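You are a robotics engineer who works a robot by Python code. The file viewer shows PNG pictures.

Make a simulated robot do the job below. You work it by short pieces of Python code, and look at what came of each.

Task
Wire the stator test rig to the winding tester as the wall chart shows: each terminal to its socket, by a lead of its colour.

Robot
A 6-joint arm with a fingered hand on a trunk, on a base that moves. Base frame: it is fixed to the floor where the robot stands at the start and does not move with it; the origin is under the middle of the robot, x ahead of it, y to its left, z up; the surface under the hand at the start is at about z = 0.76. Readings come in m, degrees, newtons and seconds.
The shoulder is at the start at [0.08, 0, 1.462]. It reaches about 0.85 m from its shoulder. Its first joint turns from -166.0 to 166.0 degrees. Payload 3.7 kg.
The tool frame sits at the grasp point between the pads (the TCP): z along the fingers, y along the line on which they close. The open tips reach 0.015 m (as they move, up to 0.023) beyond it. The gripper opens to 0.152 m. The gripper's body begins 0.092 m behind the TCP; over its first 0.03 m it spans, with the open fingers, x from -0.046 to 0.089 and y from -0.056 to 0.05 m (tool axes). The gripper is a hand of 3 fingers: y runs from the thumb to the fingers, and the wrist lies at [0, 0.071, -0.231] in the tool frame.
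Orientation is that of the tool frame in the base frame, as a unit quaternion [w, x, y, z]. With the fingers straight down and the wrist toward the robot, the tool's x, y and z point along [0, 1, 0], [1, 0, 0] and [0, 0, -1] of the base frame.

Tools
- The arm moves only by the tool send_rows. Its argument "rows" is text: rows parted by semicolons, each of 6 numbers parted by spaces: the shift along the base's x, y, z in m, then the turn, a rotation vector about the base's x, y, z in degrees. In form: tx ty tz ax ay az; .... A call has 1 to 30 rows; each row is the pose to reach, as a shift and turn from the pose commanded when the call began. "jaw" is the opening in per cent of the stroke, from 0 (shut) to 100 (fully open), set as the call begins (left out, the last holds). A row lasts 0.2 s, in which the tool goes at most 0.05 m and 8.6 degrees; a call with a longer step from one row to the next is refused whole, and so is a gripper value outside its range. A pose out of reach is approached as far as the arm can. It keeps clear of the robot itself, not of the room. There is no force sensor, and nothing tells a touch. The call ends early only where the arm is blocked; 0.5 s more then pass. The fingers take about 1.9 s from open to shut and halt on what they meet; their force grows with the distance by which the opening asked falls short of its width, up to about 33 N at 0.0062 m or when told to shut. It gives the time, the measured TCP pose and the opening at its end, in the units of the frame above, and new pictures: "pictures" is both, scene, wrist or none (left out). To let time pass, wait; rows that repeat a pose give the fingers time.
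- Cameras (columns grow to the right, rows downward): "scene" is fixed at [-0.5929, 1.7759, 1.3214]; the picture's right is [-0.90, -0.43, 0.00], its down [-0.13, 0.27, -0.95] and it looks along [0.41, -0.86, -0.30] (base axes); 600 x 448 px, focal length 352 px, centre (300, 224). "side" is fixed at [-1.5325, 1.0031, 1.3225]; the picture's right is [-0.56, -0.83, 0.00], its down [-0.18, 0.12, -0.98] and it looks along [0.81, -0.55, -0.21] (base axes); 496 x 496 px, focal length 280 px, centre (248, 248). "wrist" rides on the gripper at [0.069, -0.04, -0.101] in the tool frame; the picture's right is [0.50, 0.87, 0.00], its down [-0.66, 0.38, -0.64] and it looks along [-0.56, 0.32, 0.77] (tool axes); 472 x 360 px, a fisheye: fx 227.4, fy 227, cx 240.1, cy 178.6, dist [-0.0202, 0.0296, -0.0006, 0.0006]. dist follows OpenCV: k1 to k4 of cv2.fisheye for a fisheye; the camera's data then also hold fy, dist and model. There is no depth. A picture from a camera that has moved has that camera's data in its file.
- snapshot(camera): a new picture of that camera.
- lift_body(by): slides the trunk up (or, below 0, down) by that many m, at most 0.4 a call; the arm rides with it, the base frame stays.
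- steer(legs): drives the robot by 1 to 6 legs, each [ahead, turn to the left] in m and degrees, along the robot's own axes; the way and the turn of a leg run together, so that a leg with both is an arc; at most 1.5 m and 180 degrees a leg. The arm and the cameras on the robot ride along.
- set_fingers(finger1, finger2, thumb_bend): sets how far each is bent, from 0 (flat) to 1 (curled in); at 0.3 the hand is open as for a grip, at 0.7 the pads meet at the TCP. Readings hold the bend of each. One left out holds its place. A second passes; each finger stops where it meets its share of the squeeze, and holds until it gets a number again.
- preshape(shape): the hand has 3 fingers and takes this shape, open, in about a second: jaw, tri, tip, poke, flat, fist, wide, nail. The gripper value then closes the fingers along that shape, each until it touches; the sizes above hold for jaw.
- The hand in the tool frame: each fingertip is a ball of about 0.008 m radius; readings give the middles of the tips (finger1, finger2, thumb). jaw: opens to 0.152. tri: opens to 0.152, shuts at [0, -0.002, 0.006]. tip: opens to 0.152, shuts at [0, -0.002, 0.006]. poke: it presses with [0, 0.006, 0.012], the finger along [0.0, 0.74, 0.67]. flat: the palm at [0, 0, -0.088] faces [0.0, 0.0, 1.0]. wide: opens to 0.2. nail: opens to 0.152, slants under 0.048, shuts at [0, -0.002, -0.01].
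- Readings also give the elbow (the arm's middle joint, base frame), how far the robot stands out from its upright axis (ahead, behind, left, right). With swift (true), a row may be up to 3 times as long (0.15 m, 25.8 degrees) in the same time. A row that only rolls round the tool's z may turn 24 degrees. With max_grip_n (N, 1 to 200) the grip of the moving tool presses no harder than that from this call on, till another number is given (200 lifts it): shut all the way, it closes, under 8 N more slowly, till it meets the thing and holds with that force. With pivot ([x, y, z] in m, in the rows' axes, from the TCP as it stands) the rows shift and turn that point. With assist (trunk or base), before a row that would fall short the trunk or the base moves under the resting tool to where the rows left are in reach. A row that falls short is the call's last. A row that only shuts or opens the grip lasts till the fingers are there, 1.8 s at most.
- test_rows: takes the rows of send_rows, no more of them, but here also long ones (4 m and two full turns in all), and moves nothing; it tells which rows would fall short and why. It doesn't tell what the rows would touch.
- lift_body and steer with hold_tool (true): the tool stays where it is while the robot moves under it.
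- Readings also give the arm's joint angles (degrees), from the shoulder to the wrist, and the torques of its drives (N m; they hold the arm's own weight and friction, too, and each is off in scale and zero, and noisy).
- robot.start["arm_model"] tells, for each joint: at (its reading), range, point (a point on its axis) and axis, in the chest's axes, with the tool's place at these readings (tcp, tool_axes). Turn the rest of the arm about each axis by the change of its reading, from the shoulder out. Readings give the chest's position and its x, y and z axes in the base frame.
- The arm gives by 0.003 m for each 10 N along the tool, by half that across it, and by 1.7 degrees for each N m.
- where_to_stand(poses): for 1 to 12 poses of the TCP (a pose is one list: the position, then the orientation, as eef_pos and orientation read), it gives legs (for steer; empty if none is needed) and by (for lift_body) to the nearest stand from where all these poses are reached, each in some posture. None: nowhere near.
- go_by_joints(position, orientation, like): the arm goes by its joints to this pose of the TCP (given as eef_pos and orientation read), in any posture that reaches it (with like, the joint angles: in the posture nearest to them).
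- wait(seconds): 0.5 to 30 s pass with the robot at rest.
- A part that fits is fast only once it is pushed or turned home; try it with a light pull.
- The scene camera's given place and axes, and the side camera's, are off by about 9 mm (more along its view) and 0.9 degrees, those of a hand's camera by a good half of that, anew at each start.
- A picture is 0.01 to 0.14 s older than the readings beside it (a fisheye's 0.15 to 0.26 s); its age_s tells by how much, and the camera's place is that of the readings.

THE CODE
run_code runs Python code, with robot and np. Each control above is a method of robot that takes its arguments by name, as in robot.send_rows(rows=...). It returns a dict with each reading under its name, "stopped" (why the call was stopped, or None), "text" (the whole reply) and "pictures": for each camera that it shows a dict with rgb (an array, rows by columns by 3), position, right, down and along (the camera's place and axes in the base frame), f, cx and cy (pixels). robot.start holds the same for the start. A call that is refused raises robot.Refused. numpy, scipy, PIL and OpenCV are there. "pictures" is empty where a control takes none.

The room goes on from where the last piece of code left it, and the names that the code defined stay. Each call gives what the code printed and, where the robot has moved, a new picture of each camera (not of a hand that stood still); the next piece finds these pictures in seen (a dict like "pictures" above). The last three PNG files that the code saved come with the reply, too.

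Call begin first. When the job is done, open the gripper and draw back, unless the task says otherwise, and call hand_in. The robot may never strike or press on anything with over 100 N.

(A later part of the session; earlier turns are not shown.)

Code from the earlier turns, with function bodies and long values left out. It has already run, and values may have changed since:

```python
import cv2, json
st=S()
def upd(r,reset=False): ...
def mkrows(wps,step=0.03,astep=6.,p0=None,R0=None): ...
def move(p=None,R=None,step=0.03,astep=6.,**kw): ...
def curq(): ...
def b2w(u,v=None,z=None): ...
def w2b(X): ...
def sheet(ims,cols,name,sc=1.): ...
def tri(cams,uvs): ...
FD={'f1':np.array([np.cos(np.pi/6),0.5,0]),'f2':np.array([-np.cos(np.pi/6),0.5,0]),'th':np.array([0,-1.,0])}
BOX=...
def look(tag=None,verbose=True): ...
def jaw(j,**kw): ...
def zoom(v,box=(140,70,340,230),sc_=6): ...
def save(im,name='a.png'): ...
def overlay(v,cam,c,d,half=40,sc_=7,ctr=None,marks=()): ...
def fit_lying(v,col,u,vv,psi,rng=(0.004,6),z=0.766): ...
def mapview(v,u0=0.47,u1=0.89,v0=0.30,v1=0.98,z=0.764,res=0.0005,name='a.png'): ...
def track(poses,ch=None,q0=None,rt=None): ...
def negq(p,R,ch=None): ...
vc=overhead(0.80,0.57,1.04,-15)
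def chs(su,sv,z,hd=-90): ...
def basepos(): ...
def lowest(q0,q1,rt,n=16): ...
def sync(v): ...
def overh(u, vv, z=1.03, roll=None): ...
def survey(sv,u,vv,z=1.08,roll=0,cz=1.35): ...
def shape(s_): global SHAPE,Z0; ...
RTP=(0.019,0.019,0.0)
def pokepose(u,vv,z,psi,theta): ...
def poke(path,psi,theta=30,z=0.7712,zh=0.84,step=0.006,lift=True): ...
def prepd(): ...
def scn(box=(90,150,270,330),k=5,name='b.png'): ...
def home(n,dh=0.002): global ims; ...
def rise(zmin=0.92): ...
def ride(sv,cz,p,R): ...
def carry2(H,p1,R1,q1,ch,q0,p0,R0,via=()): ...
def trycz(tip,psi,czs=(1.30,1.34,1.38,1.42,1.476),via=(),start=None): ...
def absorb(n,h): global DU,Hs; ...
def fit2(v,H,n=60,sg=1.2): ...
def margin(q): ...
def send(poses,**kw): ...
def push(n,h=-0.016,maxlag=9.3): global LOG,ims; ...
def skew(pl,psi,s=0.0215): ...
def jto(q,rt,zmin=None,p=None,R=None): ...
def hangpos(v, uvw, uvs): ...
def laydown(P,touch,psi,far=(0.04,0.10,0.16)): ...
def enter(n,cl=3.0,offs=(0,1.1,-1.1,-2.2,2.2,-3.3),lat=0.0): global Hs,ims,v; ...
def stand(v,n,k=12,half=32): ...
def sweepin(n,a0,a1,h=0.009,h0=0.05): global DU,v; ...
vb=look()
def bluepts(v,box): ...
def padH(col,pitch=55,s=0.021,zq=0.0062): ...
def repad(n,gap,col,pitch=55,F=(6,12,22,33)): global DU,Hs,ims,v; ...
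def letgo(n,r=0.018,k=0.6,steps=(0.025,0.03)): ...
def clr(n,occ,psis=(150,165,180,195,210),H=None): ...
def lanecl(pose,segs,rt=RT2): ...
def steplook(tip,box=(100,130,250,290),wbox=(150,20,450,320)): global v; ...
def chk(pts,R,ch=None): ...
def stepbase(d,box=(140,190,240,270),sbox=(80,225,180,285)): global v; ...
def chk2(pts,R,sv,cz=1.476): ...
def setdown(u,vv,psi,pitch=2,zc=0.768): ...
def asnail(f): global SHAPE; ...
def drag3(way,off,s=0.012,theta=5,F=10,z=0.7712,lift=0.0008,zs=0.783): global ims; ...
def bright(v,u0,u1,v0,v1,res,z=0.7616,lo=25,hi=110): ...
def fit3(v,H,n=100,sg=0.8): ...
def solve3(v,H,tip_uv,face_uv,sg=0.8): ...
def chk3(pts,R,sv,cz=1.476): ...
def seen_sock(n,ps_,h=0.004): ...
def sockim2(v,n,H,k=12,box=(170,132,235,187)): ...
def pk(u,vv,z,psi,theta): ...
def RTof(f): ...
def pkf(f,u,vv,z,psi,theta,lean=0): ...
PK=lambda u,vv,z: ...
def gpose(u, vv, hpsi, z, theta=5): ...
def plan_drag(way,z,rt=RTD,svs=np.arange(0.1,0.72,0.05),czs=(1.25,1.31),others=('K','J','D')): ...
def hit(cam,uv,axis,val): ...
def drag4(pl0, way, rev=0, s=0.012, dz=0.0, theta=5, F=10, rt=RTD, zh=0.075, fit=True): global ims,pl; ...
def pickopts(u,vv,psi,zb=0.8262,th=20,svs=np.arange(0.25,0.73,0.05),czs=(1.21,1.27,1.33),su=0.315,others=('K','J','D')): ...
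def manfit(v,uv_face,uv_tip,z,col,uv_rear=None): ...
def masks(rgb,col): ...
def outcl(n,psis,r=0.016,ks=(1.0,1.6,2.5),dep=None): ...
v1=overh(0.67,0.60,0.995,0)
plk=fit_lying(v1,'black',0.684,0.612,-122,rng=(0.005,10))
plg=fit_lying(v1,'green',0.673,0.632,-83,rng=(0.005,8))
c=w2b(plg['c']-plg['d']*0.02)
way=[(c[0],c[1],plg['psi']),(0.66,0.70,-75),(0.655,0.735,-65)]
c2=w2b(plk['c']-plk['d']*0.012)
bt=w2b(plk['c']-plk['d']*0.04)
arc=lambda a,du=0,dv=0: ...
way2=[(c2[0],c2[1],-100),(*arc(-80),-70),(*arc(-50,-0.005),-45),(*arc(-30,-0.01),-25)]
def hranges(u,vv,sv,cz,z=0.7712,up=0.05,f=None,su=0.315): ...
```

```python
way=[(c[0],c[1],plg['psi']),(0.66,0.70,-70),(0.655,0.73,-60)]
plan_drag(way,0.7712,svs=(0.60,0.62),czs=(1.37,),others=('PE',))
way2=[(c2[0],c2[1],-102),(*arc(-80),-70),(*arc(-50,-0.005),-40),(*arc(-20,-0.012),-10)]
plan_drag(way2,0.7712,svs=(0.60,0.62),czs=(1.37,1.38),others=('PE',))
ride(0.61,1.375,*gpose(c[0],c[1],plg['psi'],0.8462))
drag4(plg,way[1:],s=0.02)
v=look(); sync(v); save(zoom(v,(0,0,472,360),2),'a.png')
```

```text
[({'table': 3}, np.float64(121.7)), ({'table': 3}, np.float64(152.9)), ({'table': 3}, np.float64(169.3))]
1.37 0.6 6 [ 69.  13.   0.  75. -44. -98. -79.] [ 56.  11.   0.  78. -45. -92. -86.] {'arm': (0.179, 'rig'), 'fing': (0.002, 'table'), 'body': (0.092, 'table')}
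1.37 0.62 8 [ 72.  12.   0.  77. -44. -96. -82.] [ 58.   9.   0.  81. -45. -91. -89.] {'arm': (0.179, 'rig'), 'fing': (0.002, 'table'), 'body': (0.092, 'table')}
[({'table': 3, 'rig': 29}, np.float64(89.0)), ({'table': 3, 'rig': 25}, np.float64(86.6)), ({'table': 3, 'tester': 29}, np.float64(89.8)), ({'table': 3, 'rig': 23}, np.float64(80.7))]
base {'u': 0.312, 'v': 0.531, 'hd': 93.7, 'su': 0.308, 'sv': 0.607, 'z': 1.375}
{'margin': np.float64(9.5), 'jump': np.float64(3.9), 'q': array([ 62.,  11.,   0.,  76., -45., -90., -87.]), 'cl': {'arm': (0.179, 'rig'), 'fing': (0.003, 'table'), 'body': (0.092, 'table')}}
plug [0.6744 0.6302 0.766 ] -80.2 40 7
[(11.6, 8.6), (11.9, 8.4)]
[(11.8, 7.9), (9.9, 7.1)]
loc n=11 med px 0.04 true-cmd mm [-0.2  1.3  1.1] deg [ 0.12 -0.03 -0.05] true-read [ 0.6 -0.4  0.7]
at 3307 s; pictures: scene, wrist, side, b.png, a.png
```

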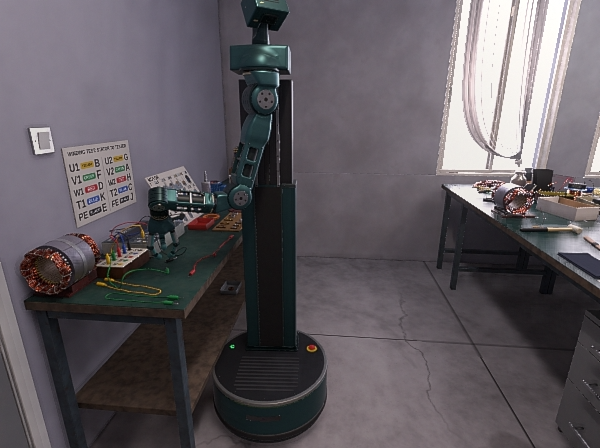

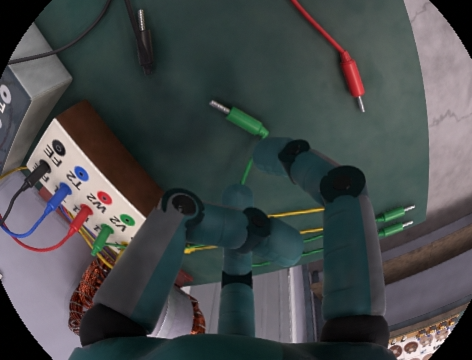

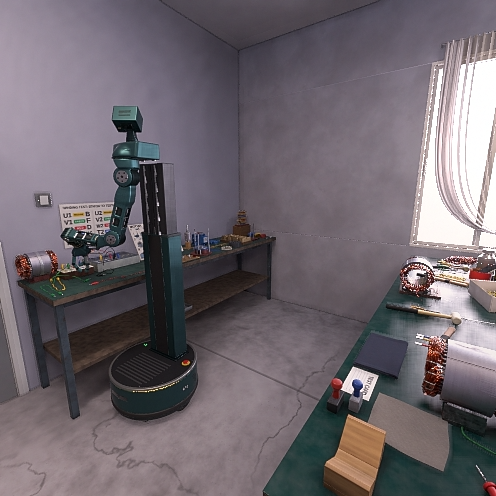

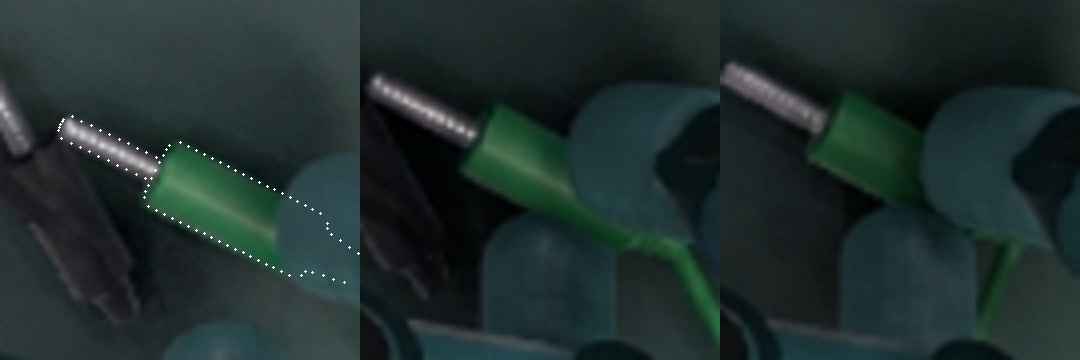

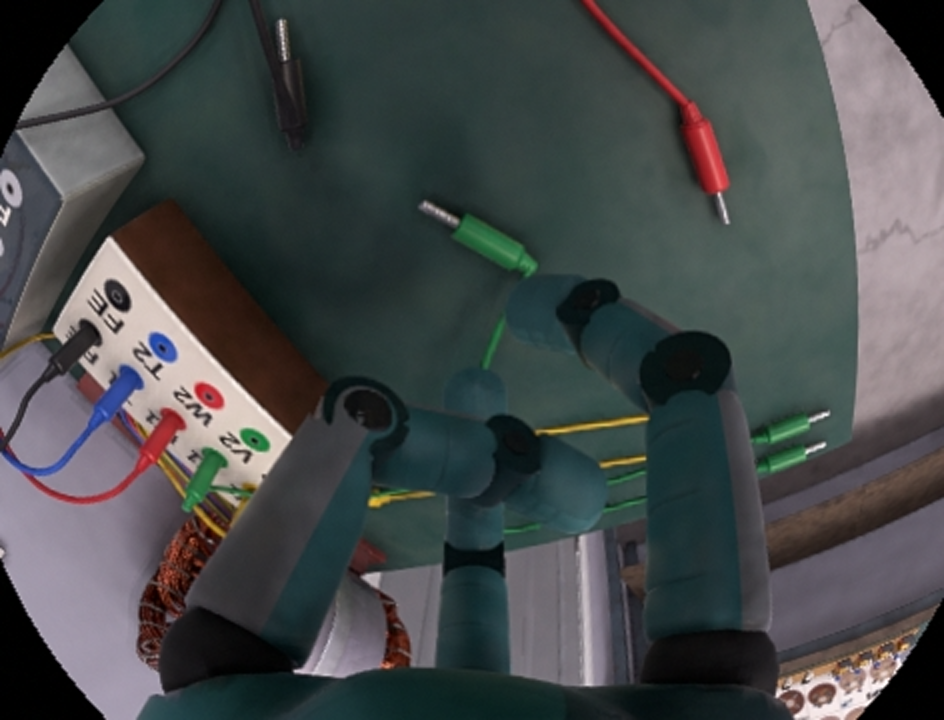

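```python
move(st.p+b2w(0.0,-0.10,0.05)-b2w(0,0,0),step=0.012); v2=look(); sync(v2)
print(w2b(v1['cam']['position']).round(3),w2b(v['cam']['position']).round(3),w2b(v2['cam']['position']).round(3))
sheet([bright(x,0.60,0.78,0.50,0.68,0.00035,z=0.765,lo=15,hi=150) for x in (v1,v,v2)],3,'a.png')
```

```text
loc n=12 med px 0.04 true-cmd mm [-0.2 -0.1 -0.7] deg [-0.06 -0.05 -0.02] true-read [0.2 0.5 1.6]
[0.67  0.599 0.994] [0.608 0.661 0.943] [0.608 0.561 0.992]
at 3310 s; pictures: scene, wrist, side, a.png
```

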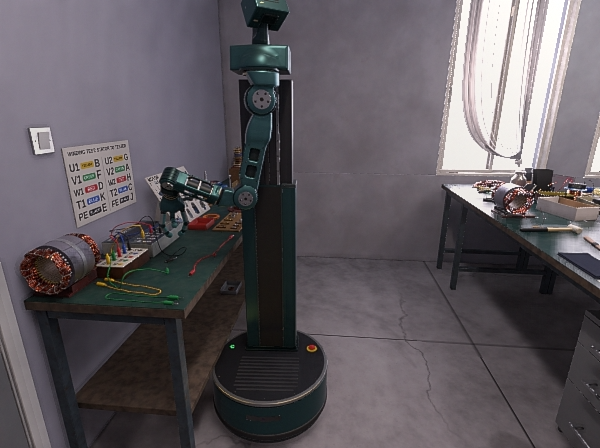

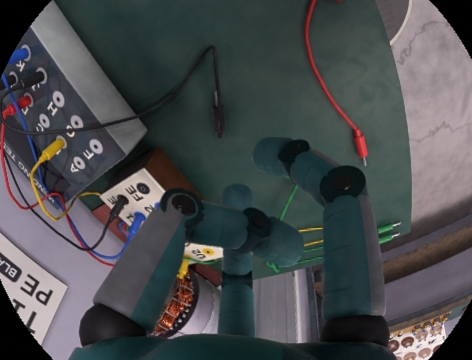

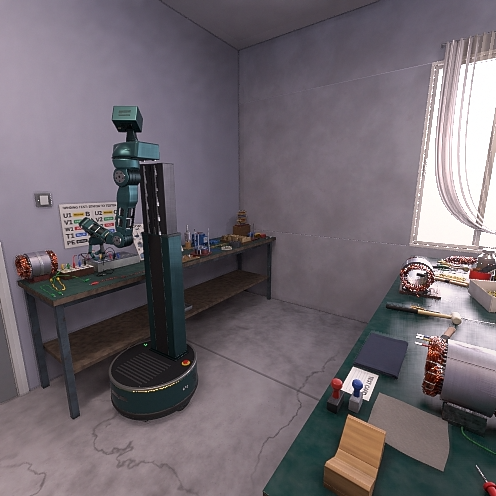

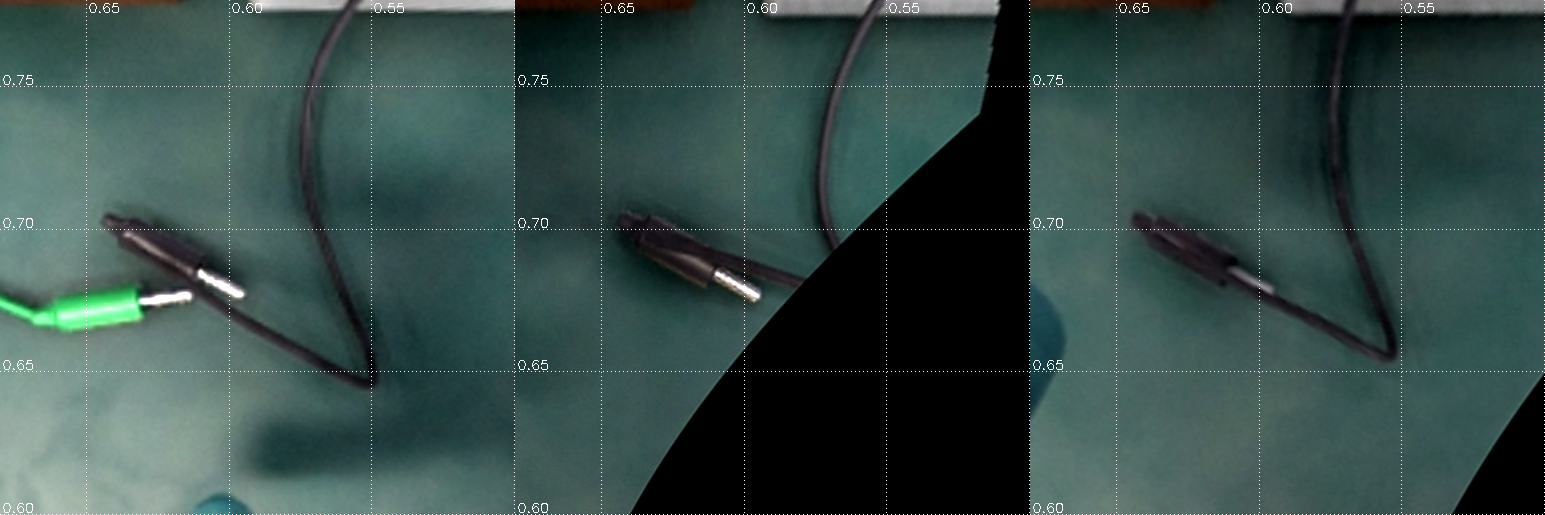

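```python
print(RTP,FD)
for th in (10,30):
  for (u,vv) in ((0.68,0.58),(0.60,0.34)):
    for sv in (0.45,0.6): print(th,u,vv,sv,hranges(u,vv,sv,1.375,f=lambda u,vv,h:pokepose(u,vv,0.7712,h,th)))
```

```text
(0.019, 0.019, 0.0) {'f1': array([0.8660254, 0.5      , 0.       ]), 'f2': array([-0.8660254,  0.5      ,  0.       ]), 'th': array([ 0., -1.,  0.])}
10 0.68 0.58 0.45 [(-85, 10), (30, 125)]
10 0.68 0.58 0.6 [(-100, -10), (5, 95)]
10 0.6 0.34 0.45 [(-110, -30), (-15, 10)]
10 0.6 0.34 0.6 [(-145, -55)]
30 0.68 0.58 0.45 [(-65, 15), (25, 105)]
30 0.68 0.58 0.6 [(-95, 90)]
30 0.6 0.34 0.45 [(-100, -10)]
30 0.6 0.34 0.6 [(-130, -50)]
at 3310 s; pictures: none, as the robot has not moved
```

```python
shape('poke')
path=[(0.705,0.596),(0.657,0.563),(0.63,0.49),(0.61,0.41)]
for cz in (1.3,1.35):
  ch=chs(0.315,0.32,cz,90); q=negq(*pokepose(*path[0],0.84,65,12),ch)
  print(cz,None if q is None else track(mkrows([pokepose(*x,0.7705,65,12) for x in path+[(0.60,0.34)]],0.02,p0=pokepose(*path[0],0.84,65,12)[0],R0=pokepose(*path[0],0.84,65,12)[1]),ch,q,RTP))
ride(0.32,1.32,*pokepose(*path[0],0.86,65,12))
v=poke(path,65,12,z=0.7705,lift=False); save(zoom(v,(0,0,472,360),2),'a.png'); scn()
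```

```text
1.3 {'margin': np.float64(19.6), 'jump': np.float64(4.7), 'q': array([110.,  -8.,   0., 112.,  52., -95., 104.]), 'cl': {'arm': (0.161, 'table'), 'fing': (0.001, 'table'), 'body': (0.05, 'tester')}}
1.35 {'margin': np.float64(19.6), 'jump': np.float64(5.0), 'q': array([110.,  -8.,   0., 101.,  52., -88.,  95.]), 'cl': {'arm': (0.163, 'tester'), 'fing': (0.001, 'table'), 'body': (0.05, 'tester')}}
base {'u': 0.315, 'v': 0.241, 'hd': 90.4, 'su': 0.314, 'sv': 0.322, 'z': 1.32}
{'arm': (0.153, 'tester'), 'fing': (0.001, 'table'), 'body': (0.048, 'tester')}
lag [-0.4  0.6 -0.4]
at 3346 s; pictures: scene, wrist, side, a.png, b.png
```

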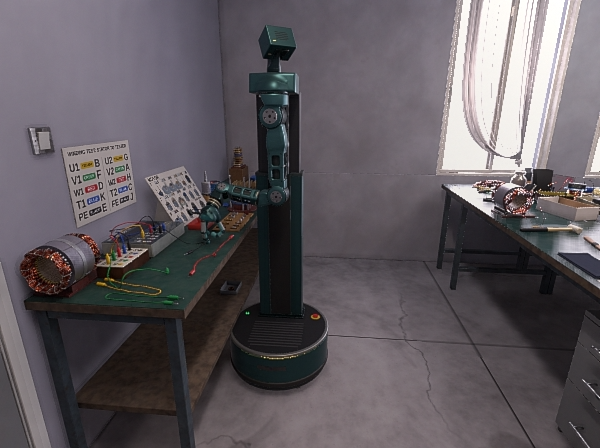

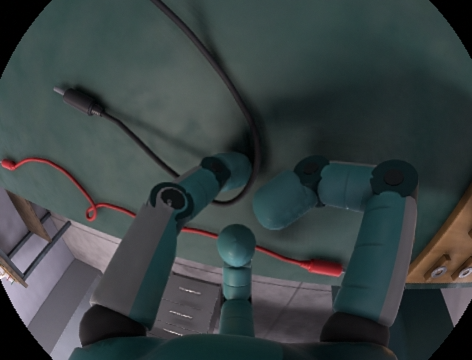

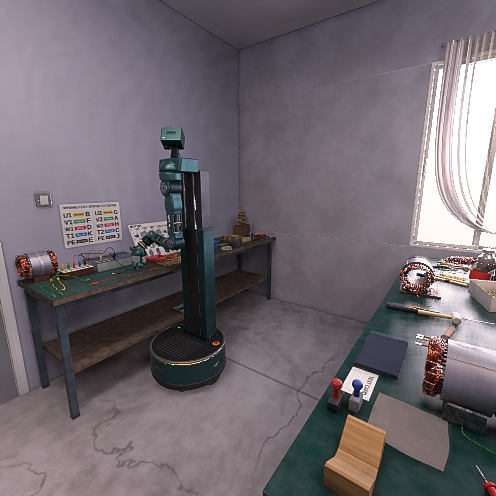

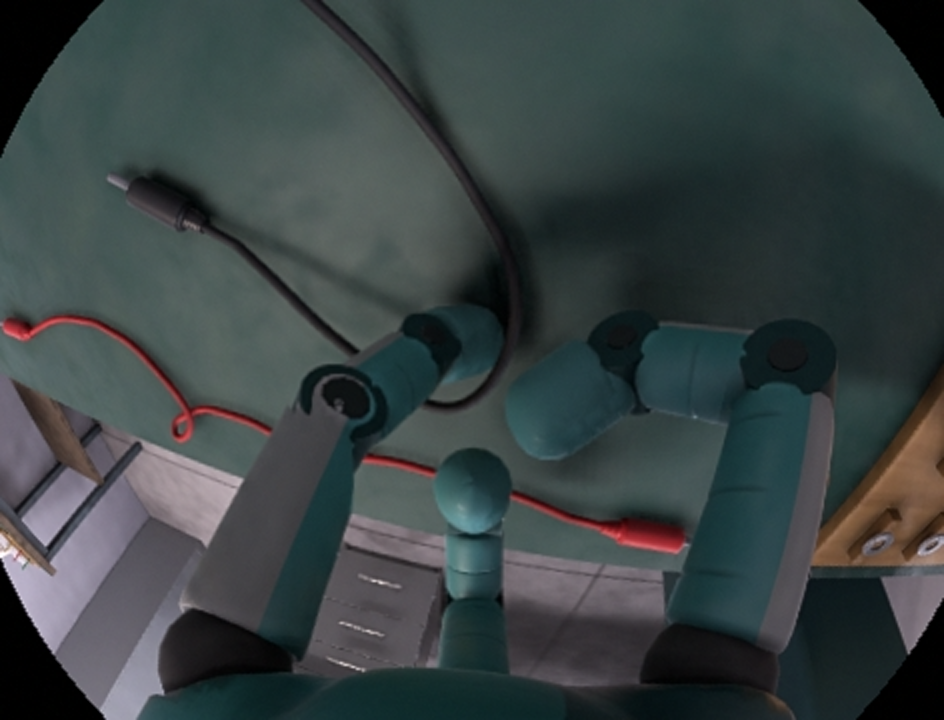

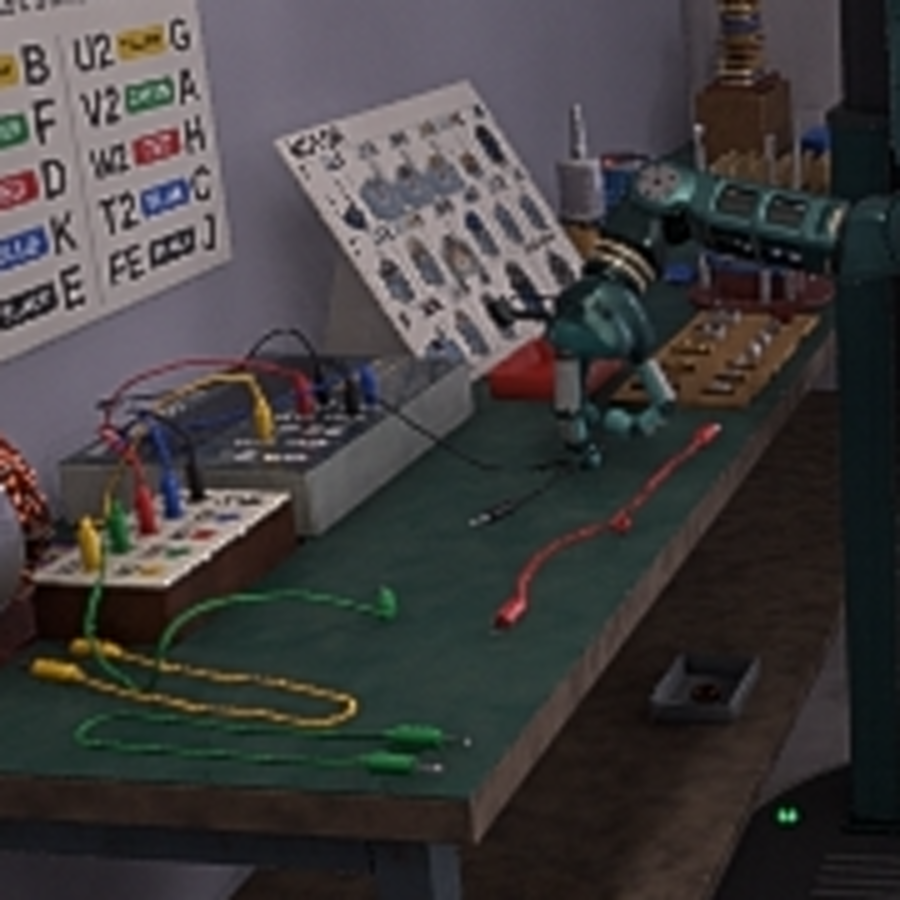

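```python
send(mkrows([pokepose(*x,0.7705,65,12) for x in [(0.61,0.37),(0.615,0.325)]],0.006,3))
send(mkrows([pokepose(0.64,0.36,0.7712,65,12),pokepose(0.645,0.365,0.80,65,12),pokepose(0.645,0.365,0.86,65,12)],0.008,3))
v=look(); sync(v); save(zoom(v,(0,0,472,360),2),'a.png'); scn()
```

```text
loc n=0  true-cmd mm [-0.9  0.1 -3.2] deg [-0.2  -0.33 -0.11] true-read [0. 0. 0.]
at 3354 s; pictures: scene, wrist, side, a.png, b.png
```

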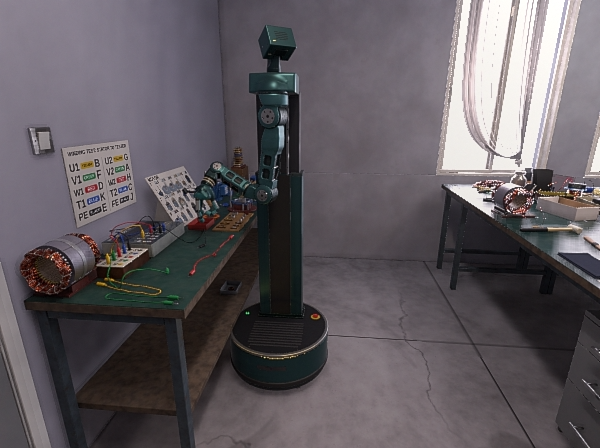

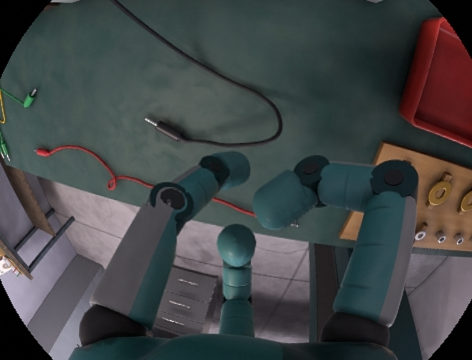

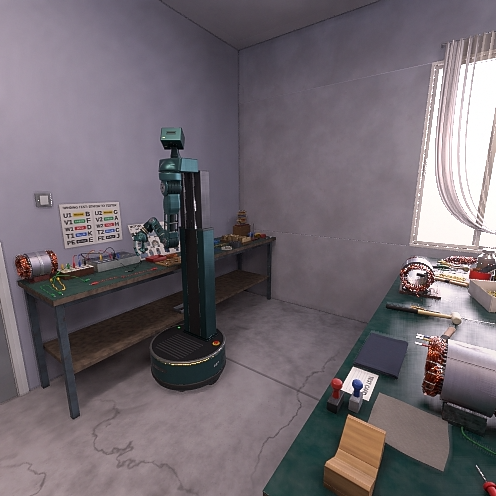

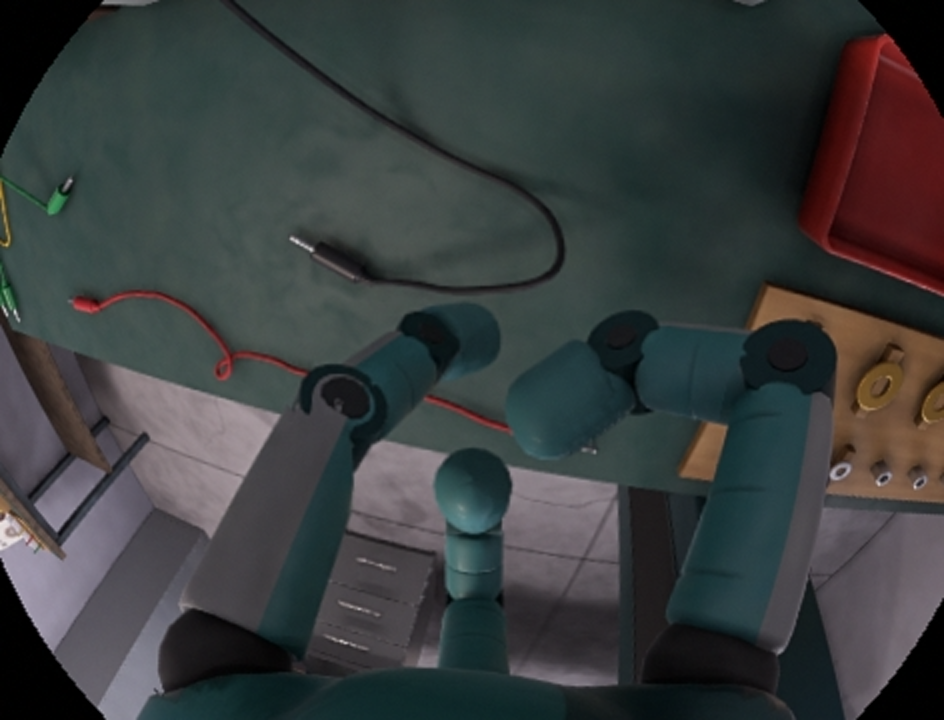

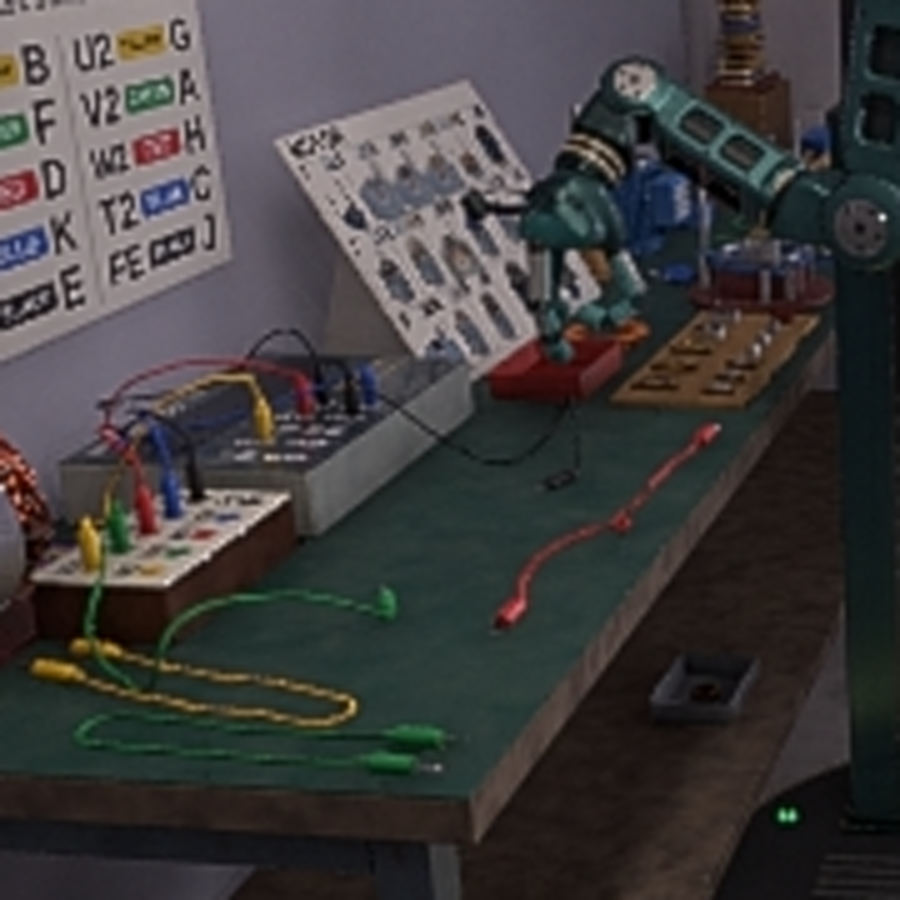

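```python
rise(0.97)
shape('jaw'); jaw(100); vo=survey(0.02,0.70,-0.08,1.20,0,1.45)
mapview(vo,0.47,0.98,-0.40,0.28,res=0.0005); save(zoom(vo,(0,0,472,360),2),'b.png')
```

```text
    dp=(-(P[:,0]-0.805)*1.72+(P[:,2]-0.76))/1.99; out['mchart']=np.max([dp,P[:,1]-0.247,P[:,2]-1.03,-0.19-P[:,1]],0)
    return out

base {'u': 0.318, 'v': -0.057, 'hd': 90.5, 'su': 0.316, 'sv': 0.022, 'z': 1.447}
loc n=0  true-cmd mm [-1.  -0.4 -1.2] deg [-0.26 -0.04 -0.24] true-read [0. 0. 0.]
at 3368 s; pictures: scene, wrist, side, a.png, b.png
```

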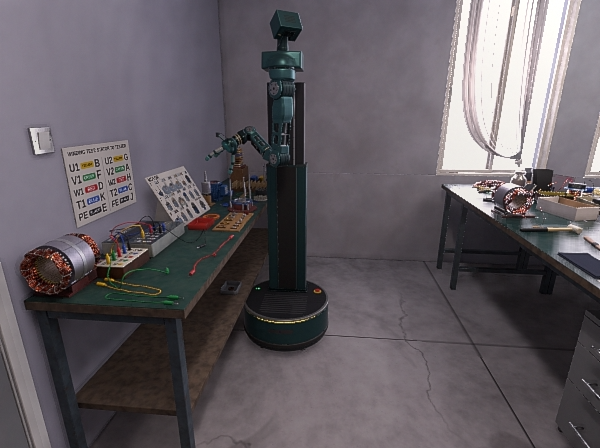

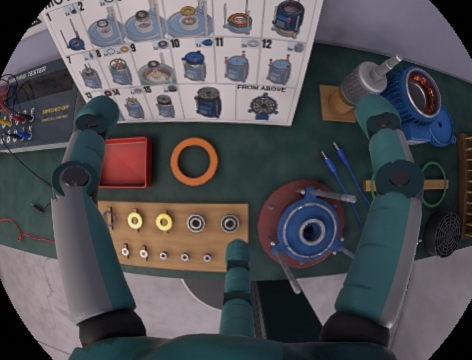

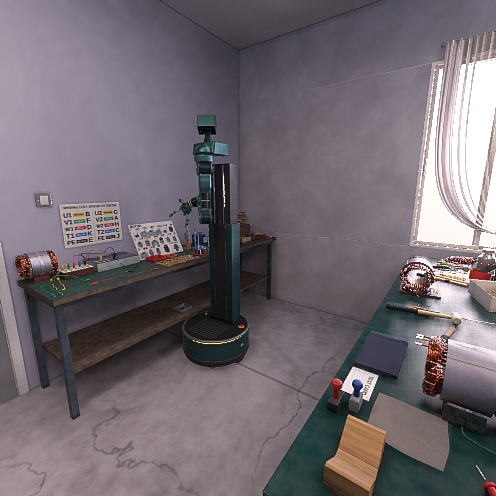

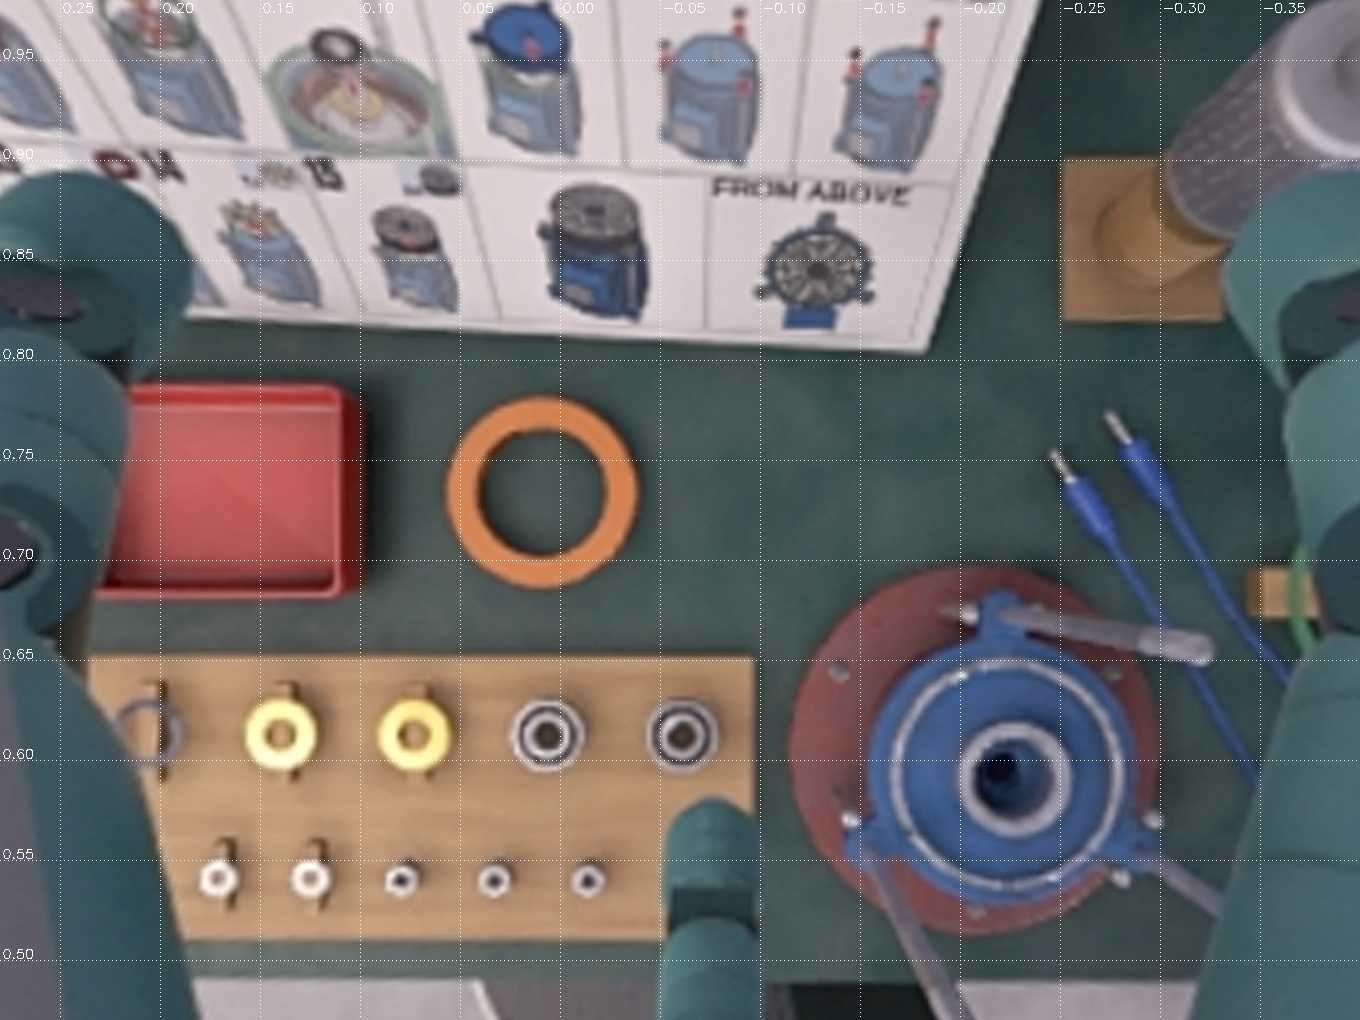

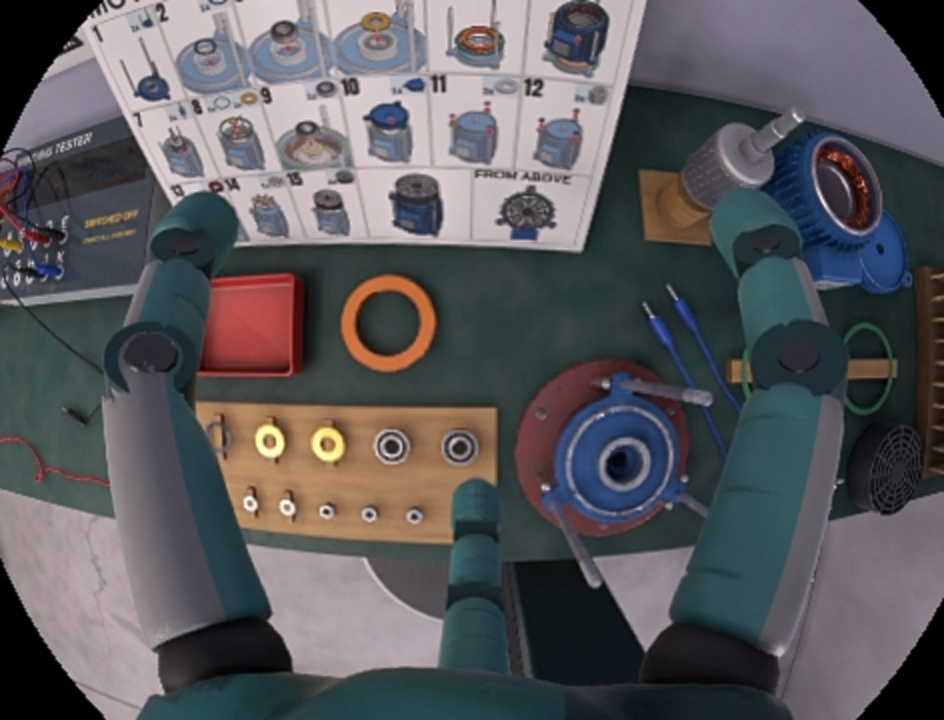

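```python
print(BOX)
va=vo
vb=overh(0.68,-0.27,1.22,0); vc=overh(0.60,-0.17,1.22,0)
save(zoom(vb,(60,0,420,330),3),'a.png'); save(zoom(vc,(130,0,472,330),3),'b.png'); mapview(vb,0.47,0.98,-0.60,-0.08,res=0.0005,name='c.png')
```

```text
{'table': ((0.49, 1.0), (-1.2, 0.97), (0.7, 0.7605)), 'rig': ((0.781, 0.885), (0.612, 0.8), (0.76, 0.811)), 'tester': ((0.778, 0.99), (0.283, 0.59), (0.76, 0.822)), 'wall': ((1.0, 1.2), (-2, 2), (0, 3)), 'tray': ((0.66, 0.78), (0.14, 0.27), (0.76, 0.795)), 'puller': ((0.5, 0.72), (-0.32, -0.1), (0.76, 0.97)), 'cradle': ((0.868, 1.0), (0.65, 0.96), (0.76, 0.79))}
Traceback (most recent call last):
  File "code438", line 3, in <module>
    vb=overh(0.68,-0.27,1.22,0); vc=overh(0.60,-0.17,1.22,0)
  File "code99", line 9, in overh
    _,ro,p,R,q=min(c,key=lambda t:t[0]); lw=lowest(q0,q,(0.084,)*3); assert lw.min()>min(lw[0],lw[-1])-0.03,lw
               ~~~^^^^^^^^^^^^^^^^^^^^^
ValueError: min() iterable argument is empty
at 3368 s; pictures: none, as the robot has not moved
```

```python
print(lowest(curq(),curq(),(0.084,)*3,1))
r=robot.steer(legs=[[-0.22,0]]); upd(r,True); print(r['stopped'],basepos())
vb=look(); sync(vb); print(w2b(vb['cam']['position']))
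move(st.p+b2w(-0.07,0.0,0.0)-b2w(0,0,0)); vc=look(); sync(vc)
save(zoom(vb,(60,0,420,330),3),'a.png'); save(zoom(vc,(60,0,420,330),3),'b.png'); mapview(vb,0.47,0.98,-0.60,-0.08,res=0.0005,name='c.png')
```

```text
[1. 1.]
None {'u': np.float64(0.321), 'v': np.float64(-0.274), 'hd': 90.4, 'su': np.float64(0.318), 'sv': np.float64(-0.193), 'z': np.float64(1.446)}
loc n=0  true-cmd mm [ 1.4 -0.8 -1.4] deg [0. 0. 0.] true-read [0. 0. 0.]
[ 0.70199948 -0.29863685  1.19874809]
SHORT by [0.032 0.012 0.001]
Traceback (most recent call last):
  File "code439", line 4, in <module>
    move(st.p+b2w(-0.07,0.0,0.0)-b2w(0,0,0)); vc=look(); sync(vc)
    ~~~~^^^^^^^^^^^^^^^^^^^^^^^^^^^^^^^^^^^^
  File "code3", line 38, in move
    return send(mkrows([(st.p if p is None else p, st.R if R is None else R)],step,astep),**kw)
  File "code242", line 12, in send
    print('SHORT by',(np.array(r['eef_pos'])-st.p).round(3)); upd(r,True); raise RuntimeError('short')
                                                                           ^^^^^^^^^^^^^^^^^^^^^^^^^^^
RuntimeError: short
at 3372 s; pictures: scene, wrist, side
```

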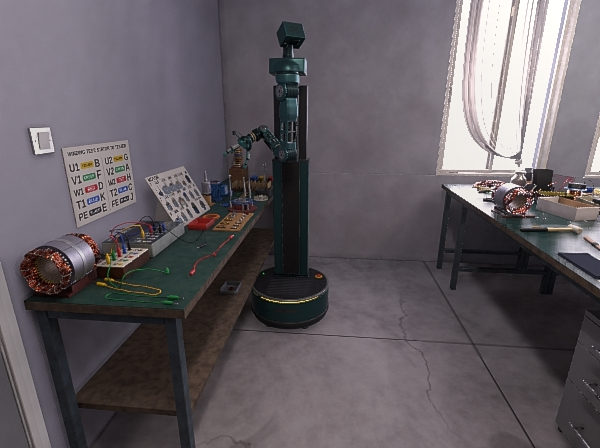

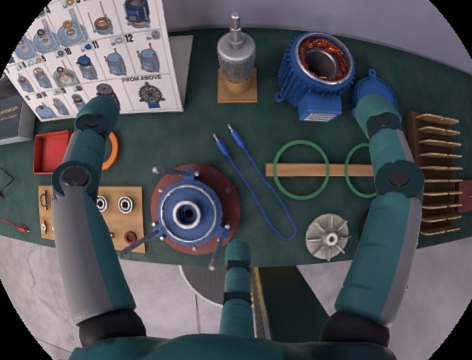

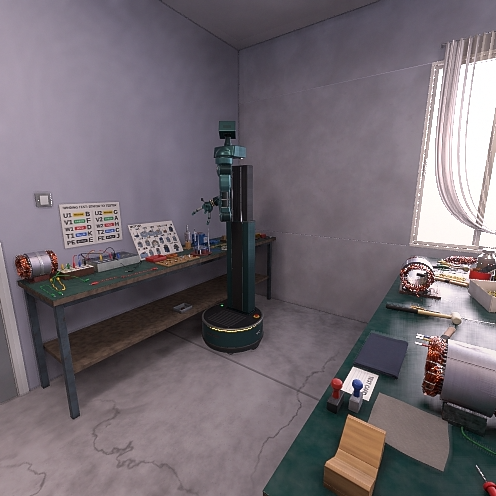

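```python
vc=look(); sync(vc); print(curq().round(),w2b(vc['cam']['position']).round(3))
def gz(v,box,k):
    im=zoom(v,box,k).copy()
    for x in range(box[0]//10*10+10,box[2],10): cv2.putText(im,str(x),(int((x-box[0]+0.5)*k)-10,12),0,0.4,(0,255,0)); cv2.line(im,(int((x-box[0]+0.5)*k),14),(int((x-box[0]+0.5)*k),22),(0,255,0))
    for y in range(box[1]//10*10+10,box[3],10): cv2.putText(im,str(y),(10,int((y-box[1]+0.5)*k)+4),0,0.4,(0,255,0)); cv2.line(im,(0,int((y-box[1]+0.5)*k)),(8,int((y-box[1]+0.5)*k)),(0,255,0))
    return im
save(gz(va,(250,40,450,300),4),'a.png'); save(gz(vb,(100,0,370,290),4),'b.png'); mapview(vb,0.47,0.98,-0.60,-0.08,res=0.0005,name='c.png')
```

```text
loc n=0  true-cmd mm [0.  0.  0.1] deg [-0.1   0.09 -0.03] true-read [0. 0. 0.]
[133.  -6.   0. 130.  66. -94.  88.] [ 0.666 -0.298  1.2  ]
at 3372 s; pictures: scene, wrist, side, a.png, b.png, c.png
```

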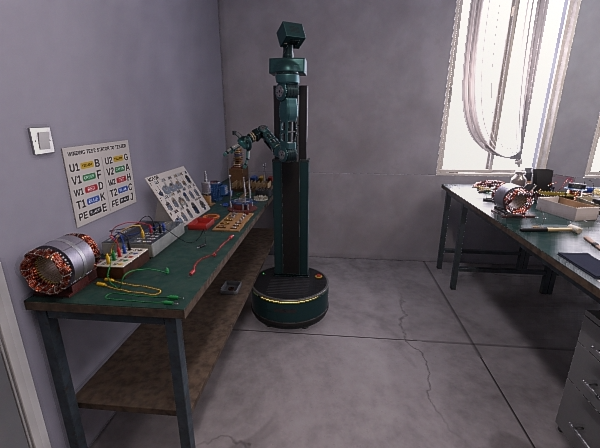

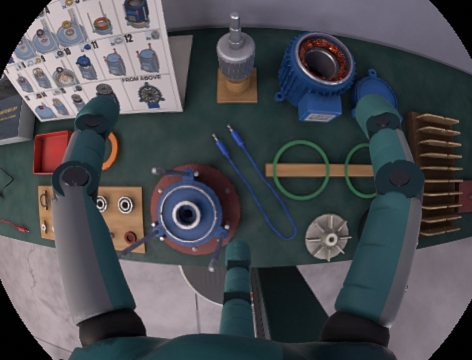

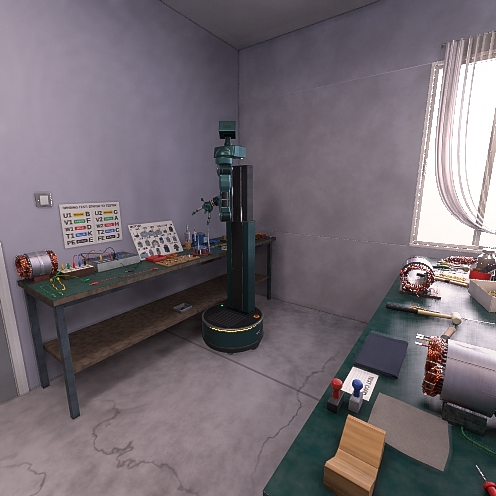

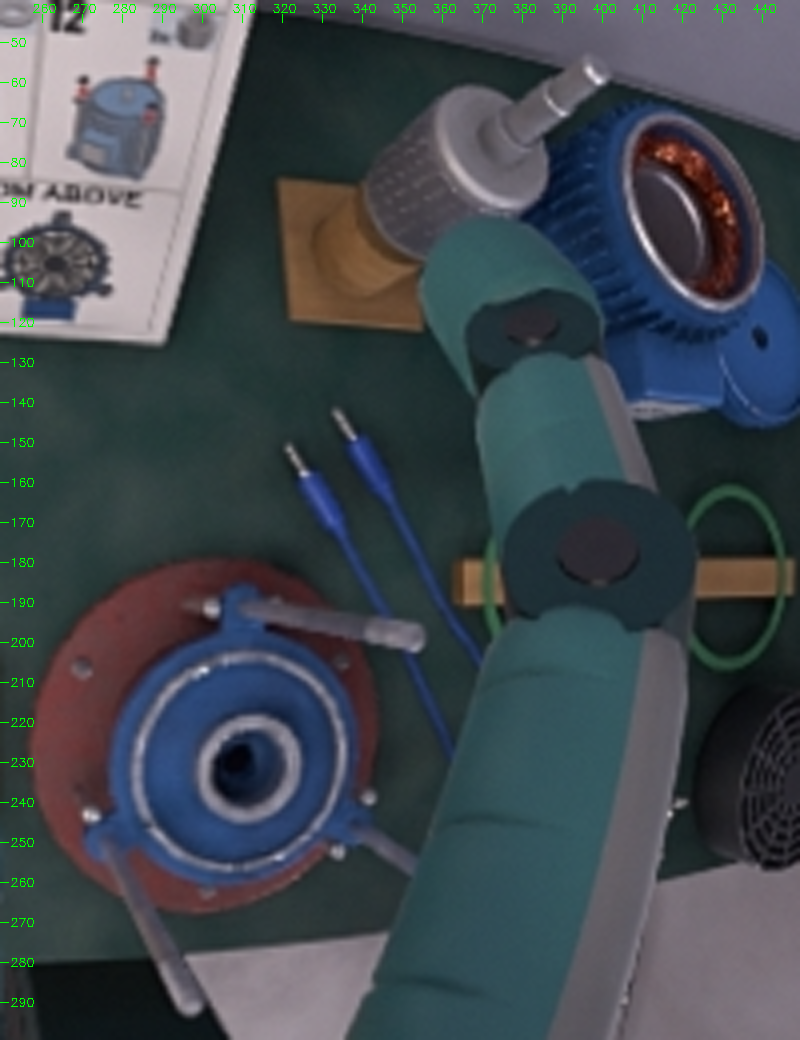

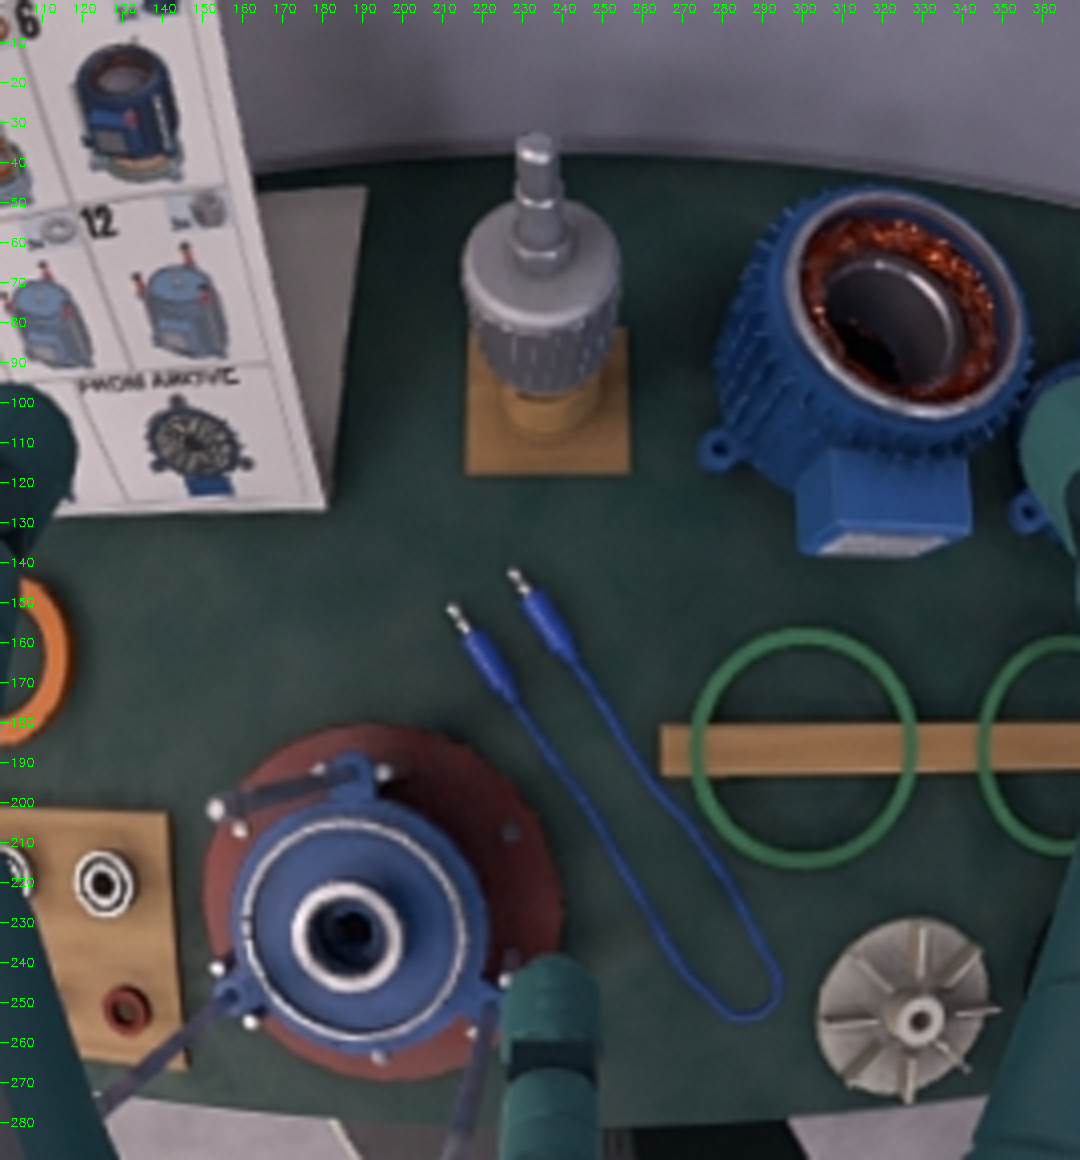

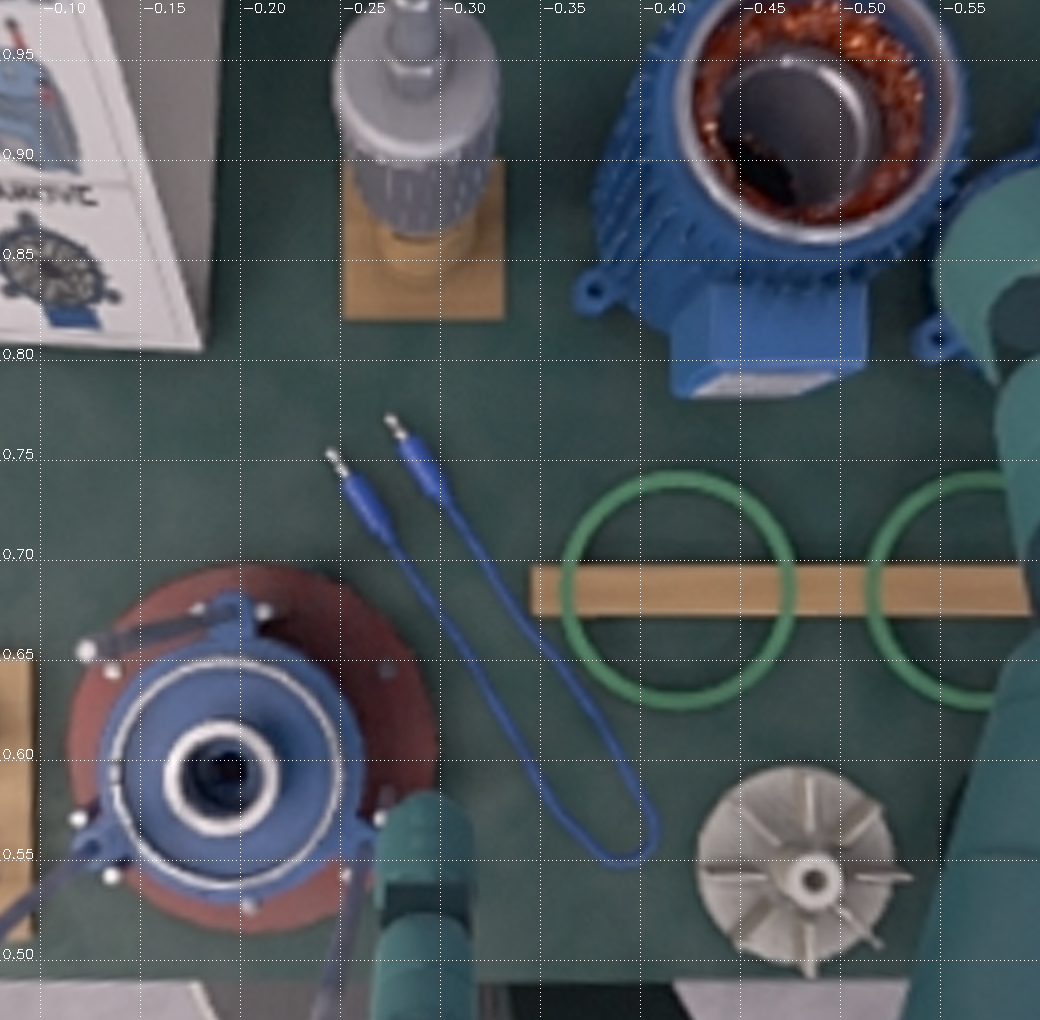

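```python
for n,a,b in (('rod1 top',(352,198.5),(153.5,201.5)),('rod1 base',(310.5,191.5),(188.3,193)),('rod2 base',(276,248.5),(157.5,247.5)),('rod3 base',(338,246),(221,250)),('hub',(311.5,231.5),(186.5,233.5)),('rotor top',(398.5,57),(233.3,37)),('rotor shoulder',(372,77),(234.8,64.5)),('housing',(423,92),(326,75))):
    print(n,w2b(tri([va['cam'],vb['cam']],[a,b])).round(3))
```

```text
rod1 top [ 0.677 -0.206  0.968]
rod1 base [ 0.676 -0.207  0.807]
rod2 base [ 0.574 -0.145  0.811]
rod3 base [ 0.574 -0.264  0.814]
hub [ 0.607 -0.206  0.823]
rotor top [ 0.86  -0.291  0.98 ]
rotor shoulder [ 0.861 -0.291  0.907]
housing [ 0.865 -0.435  0.883]
at 3372 s; pictures: none, as the robot has not moved
```

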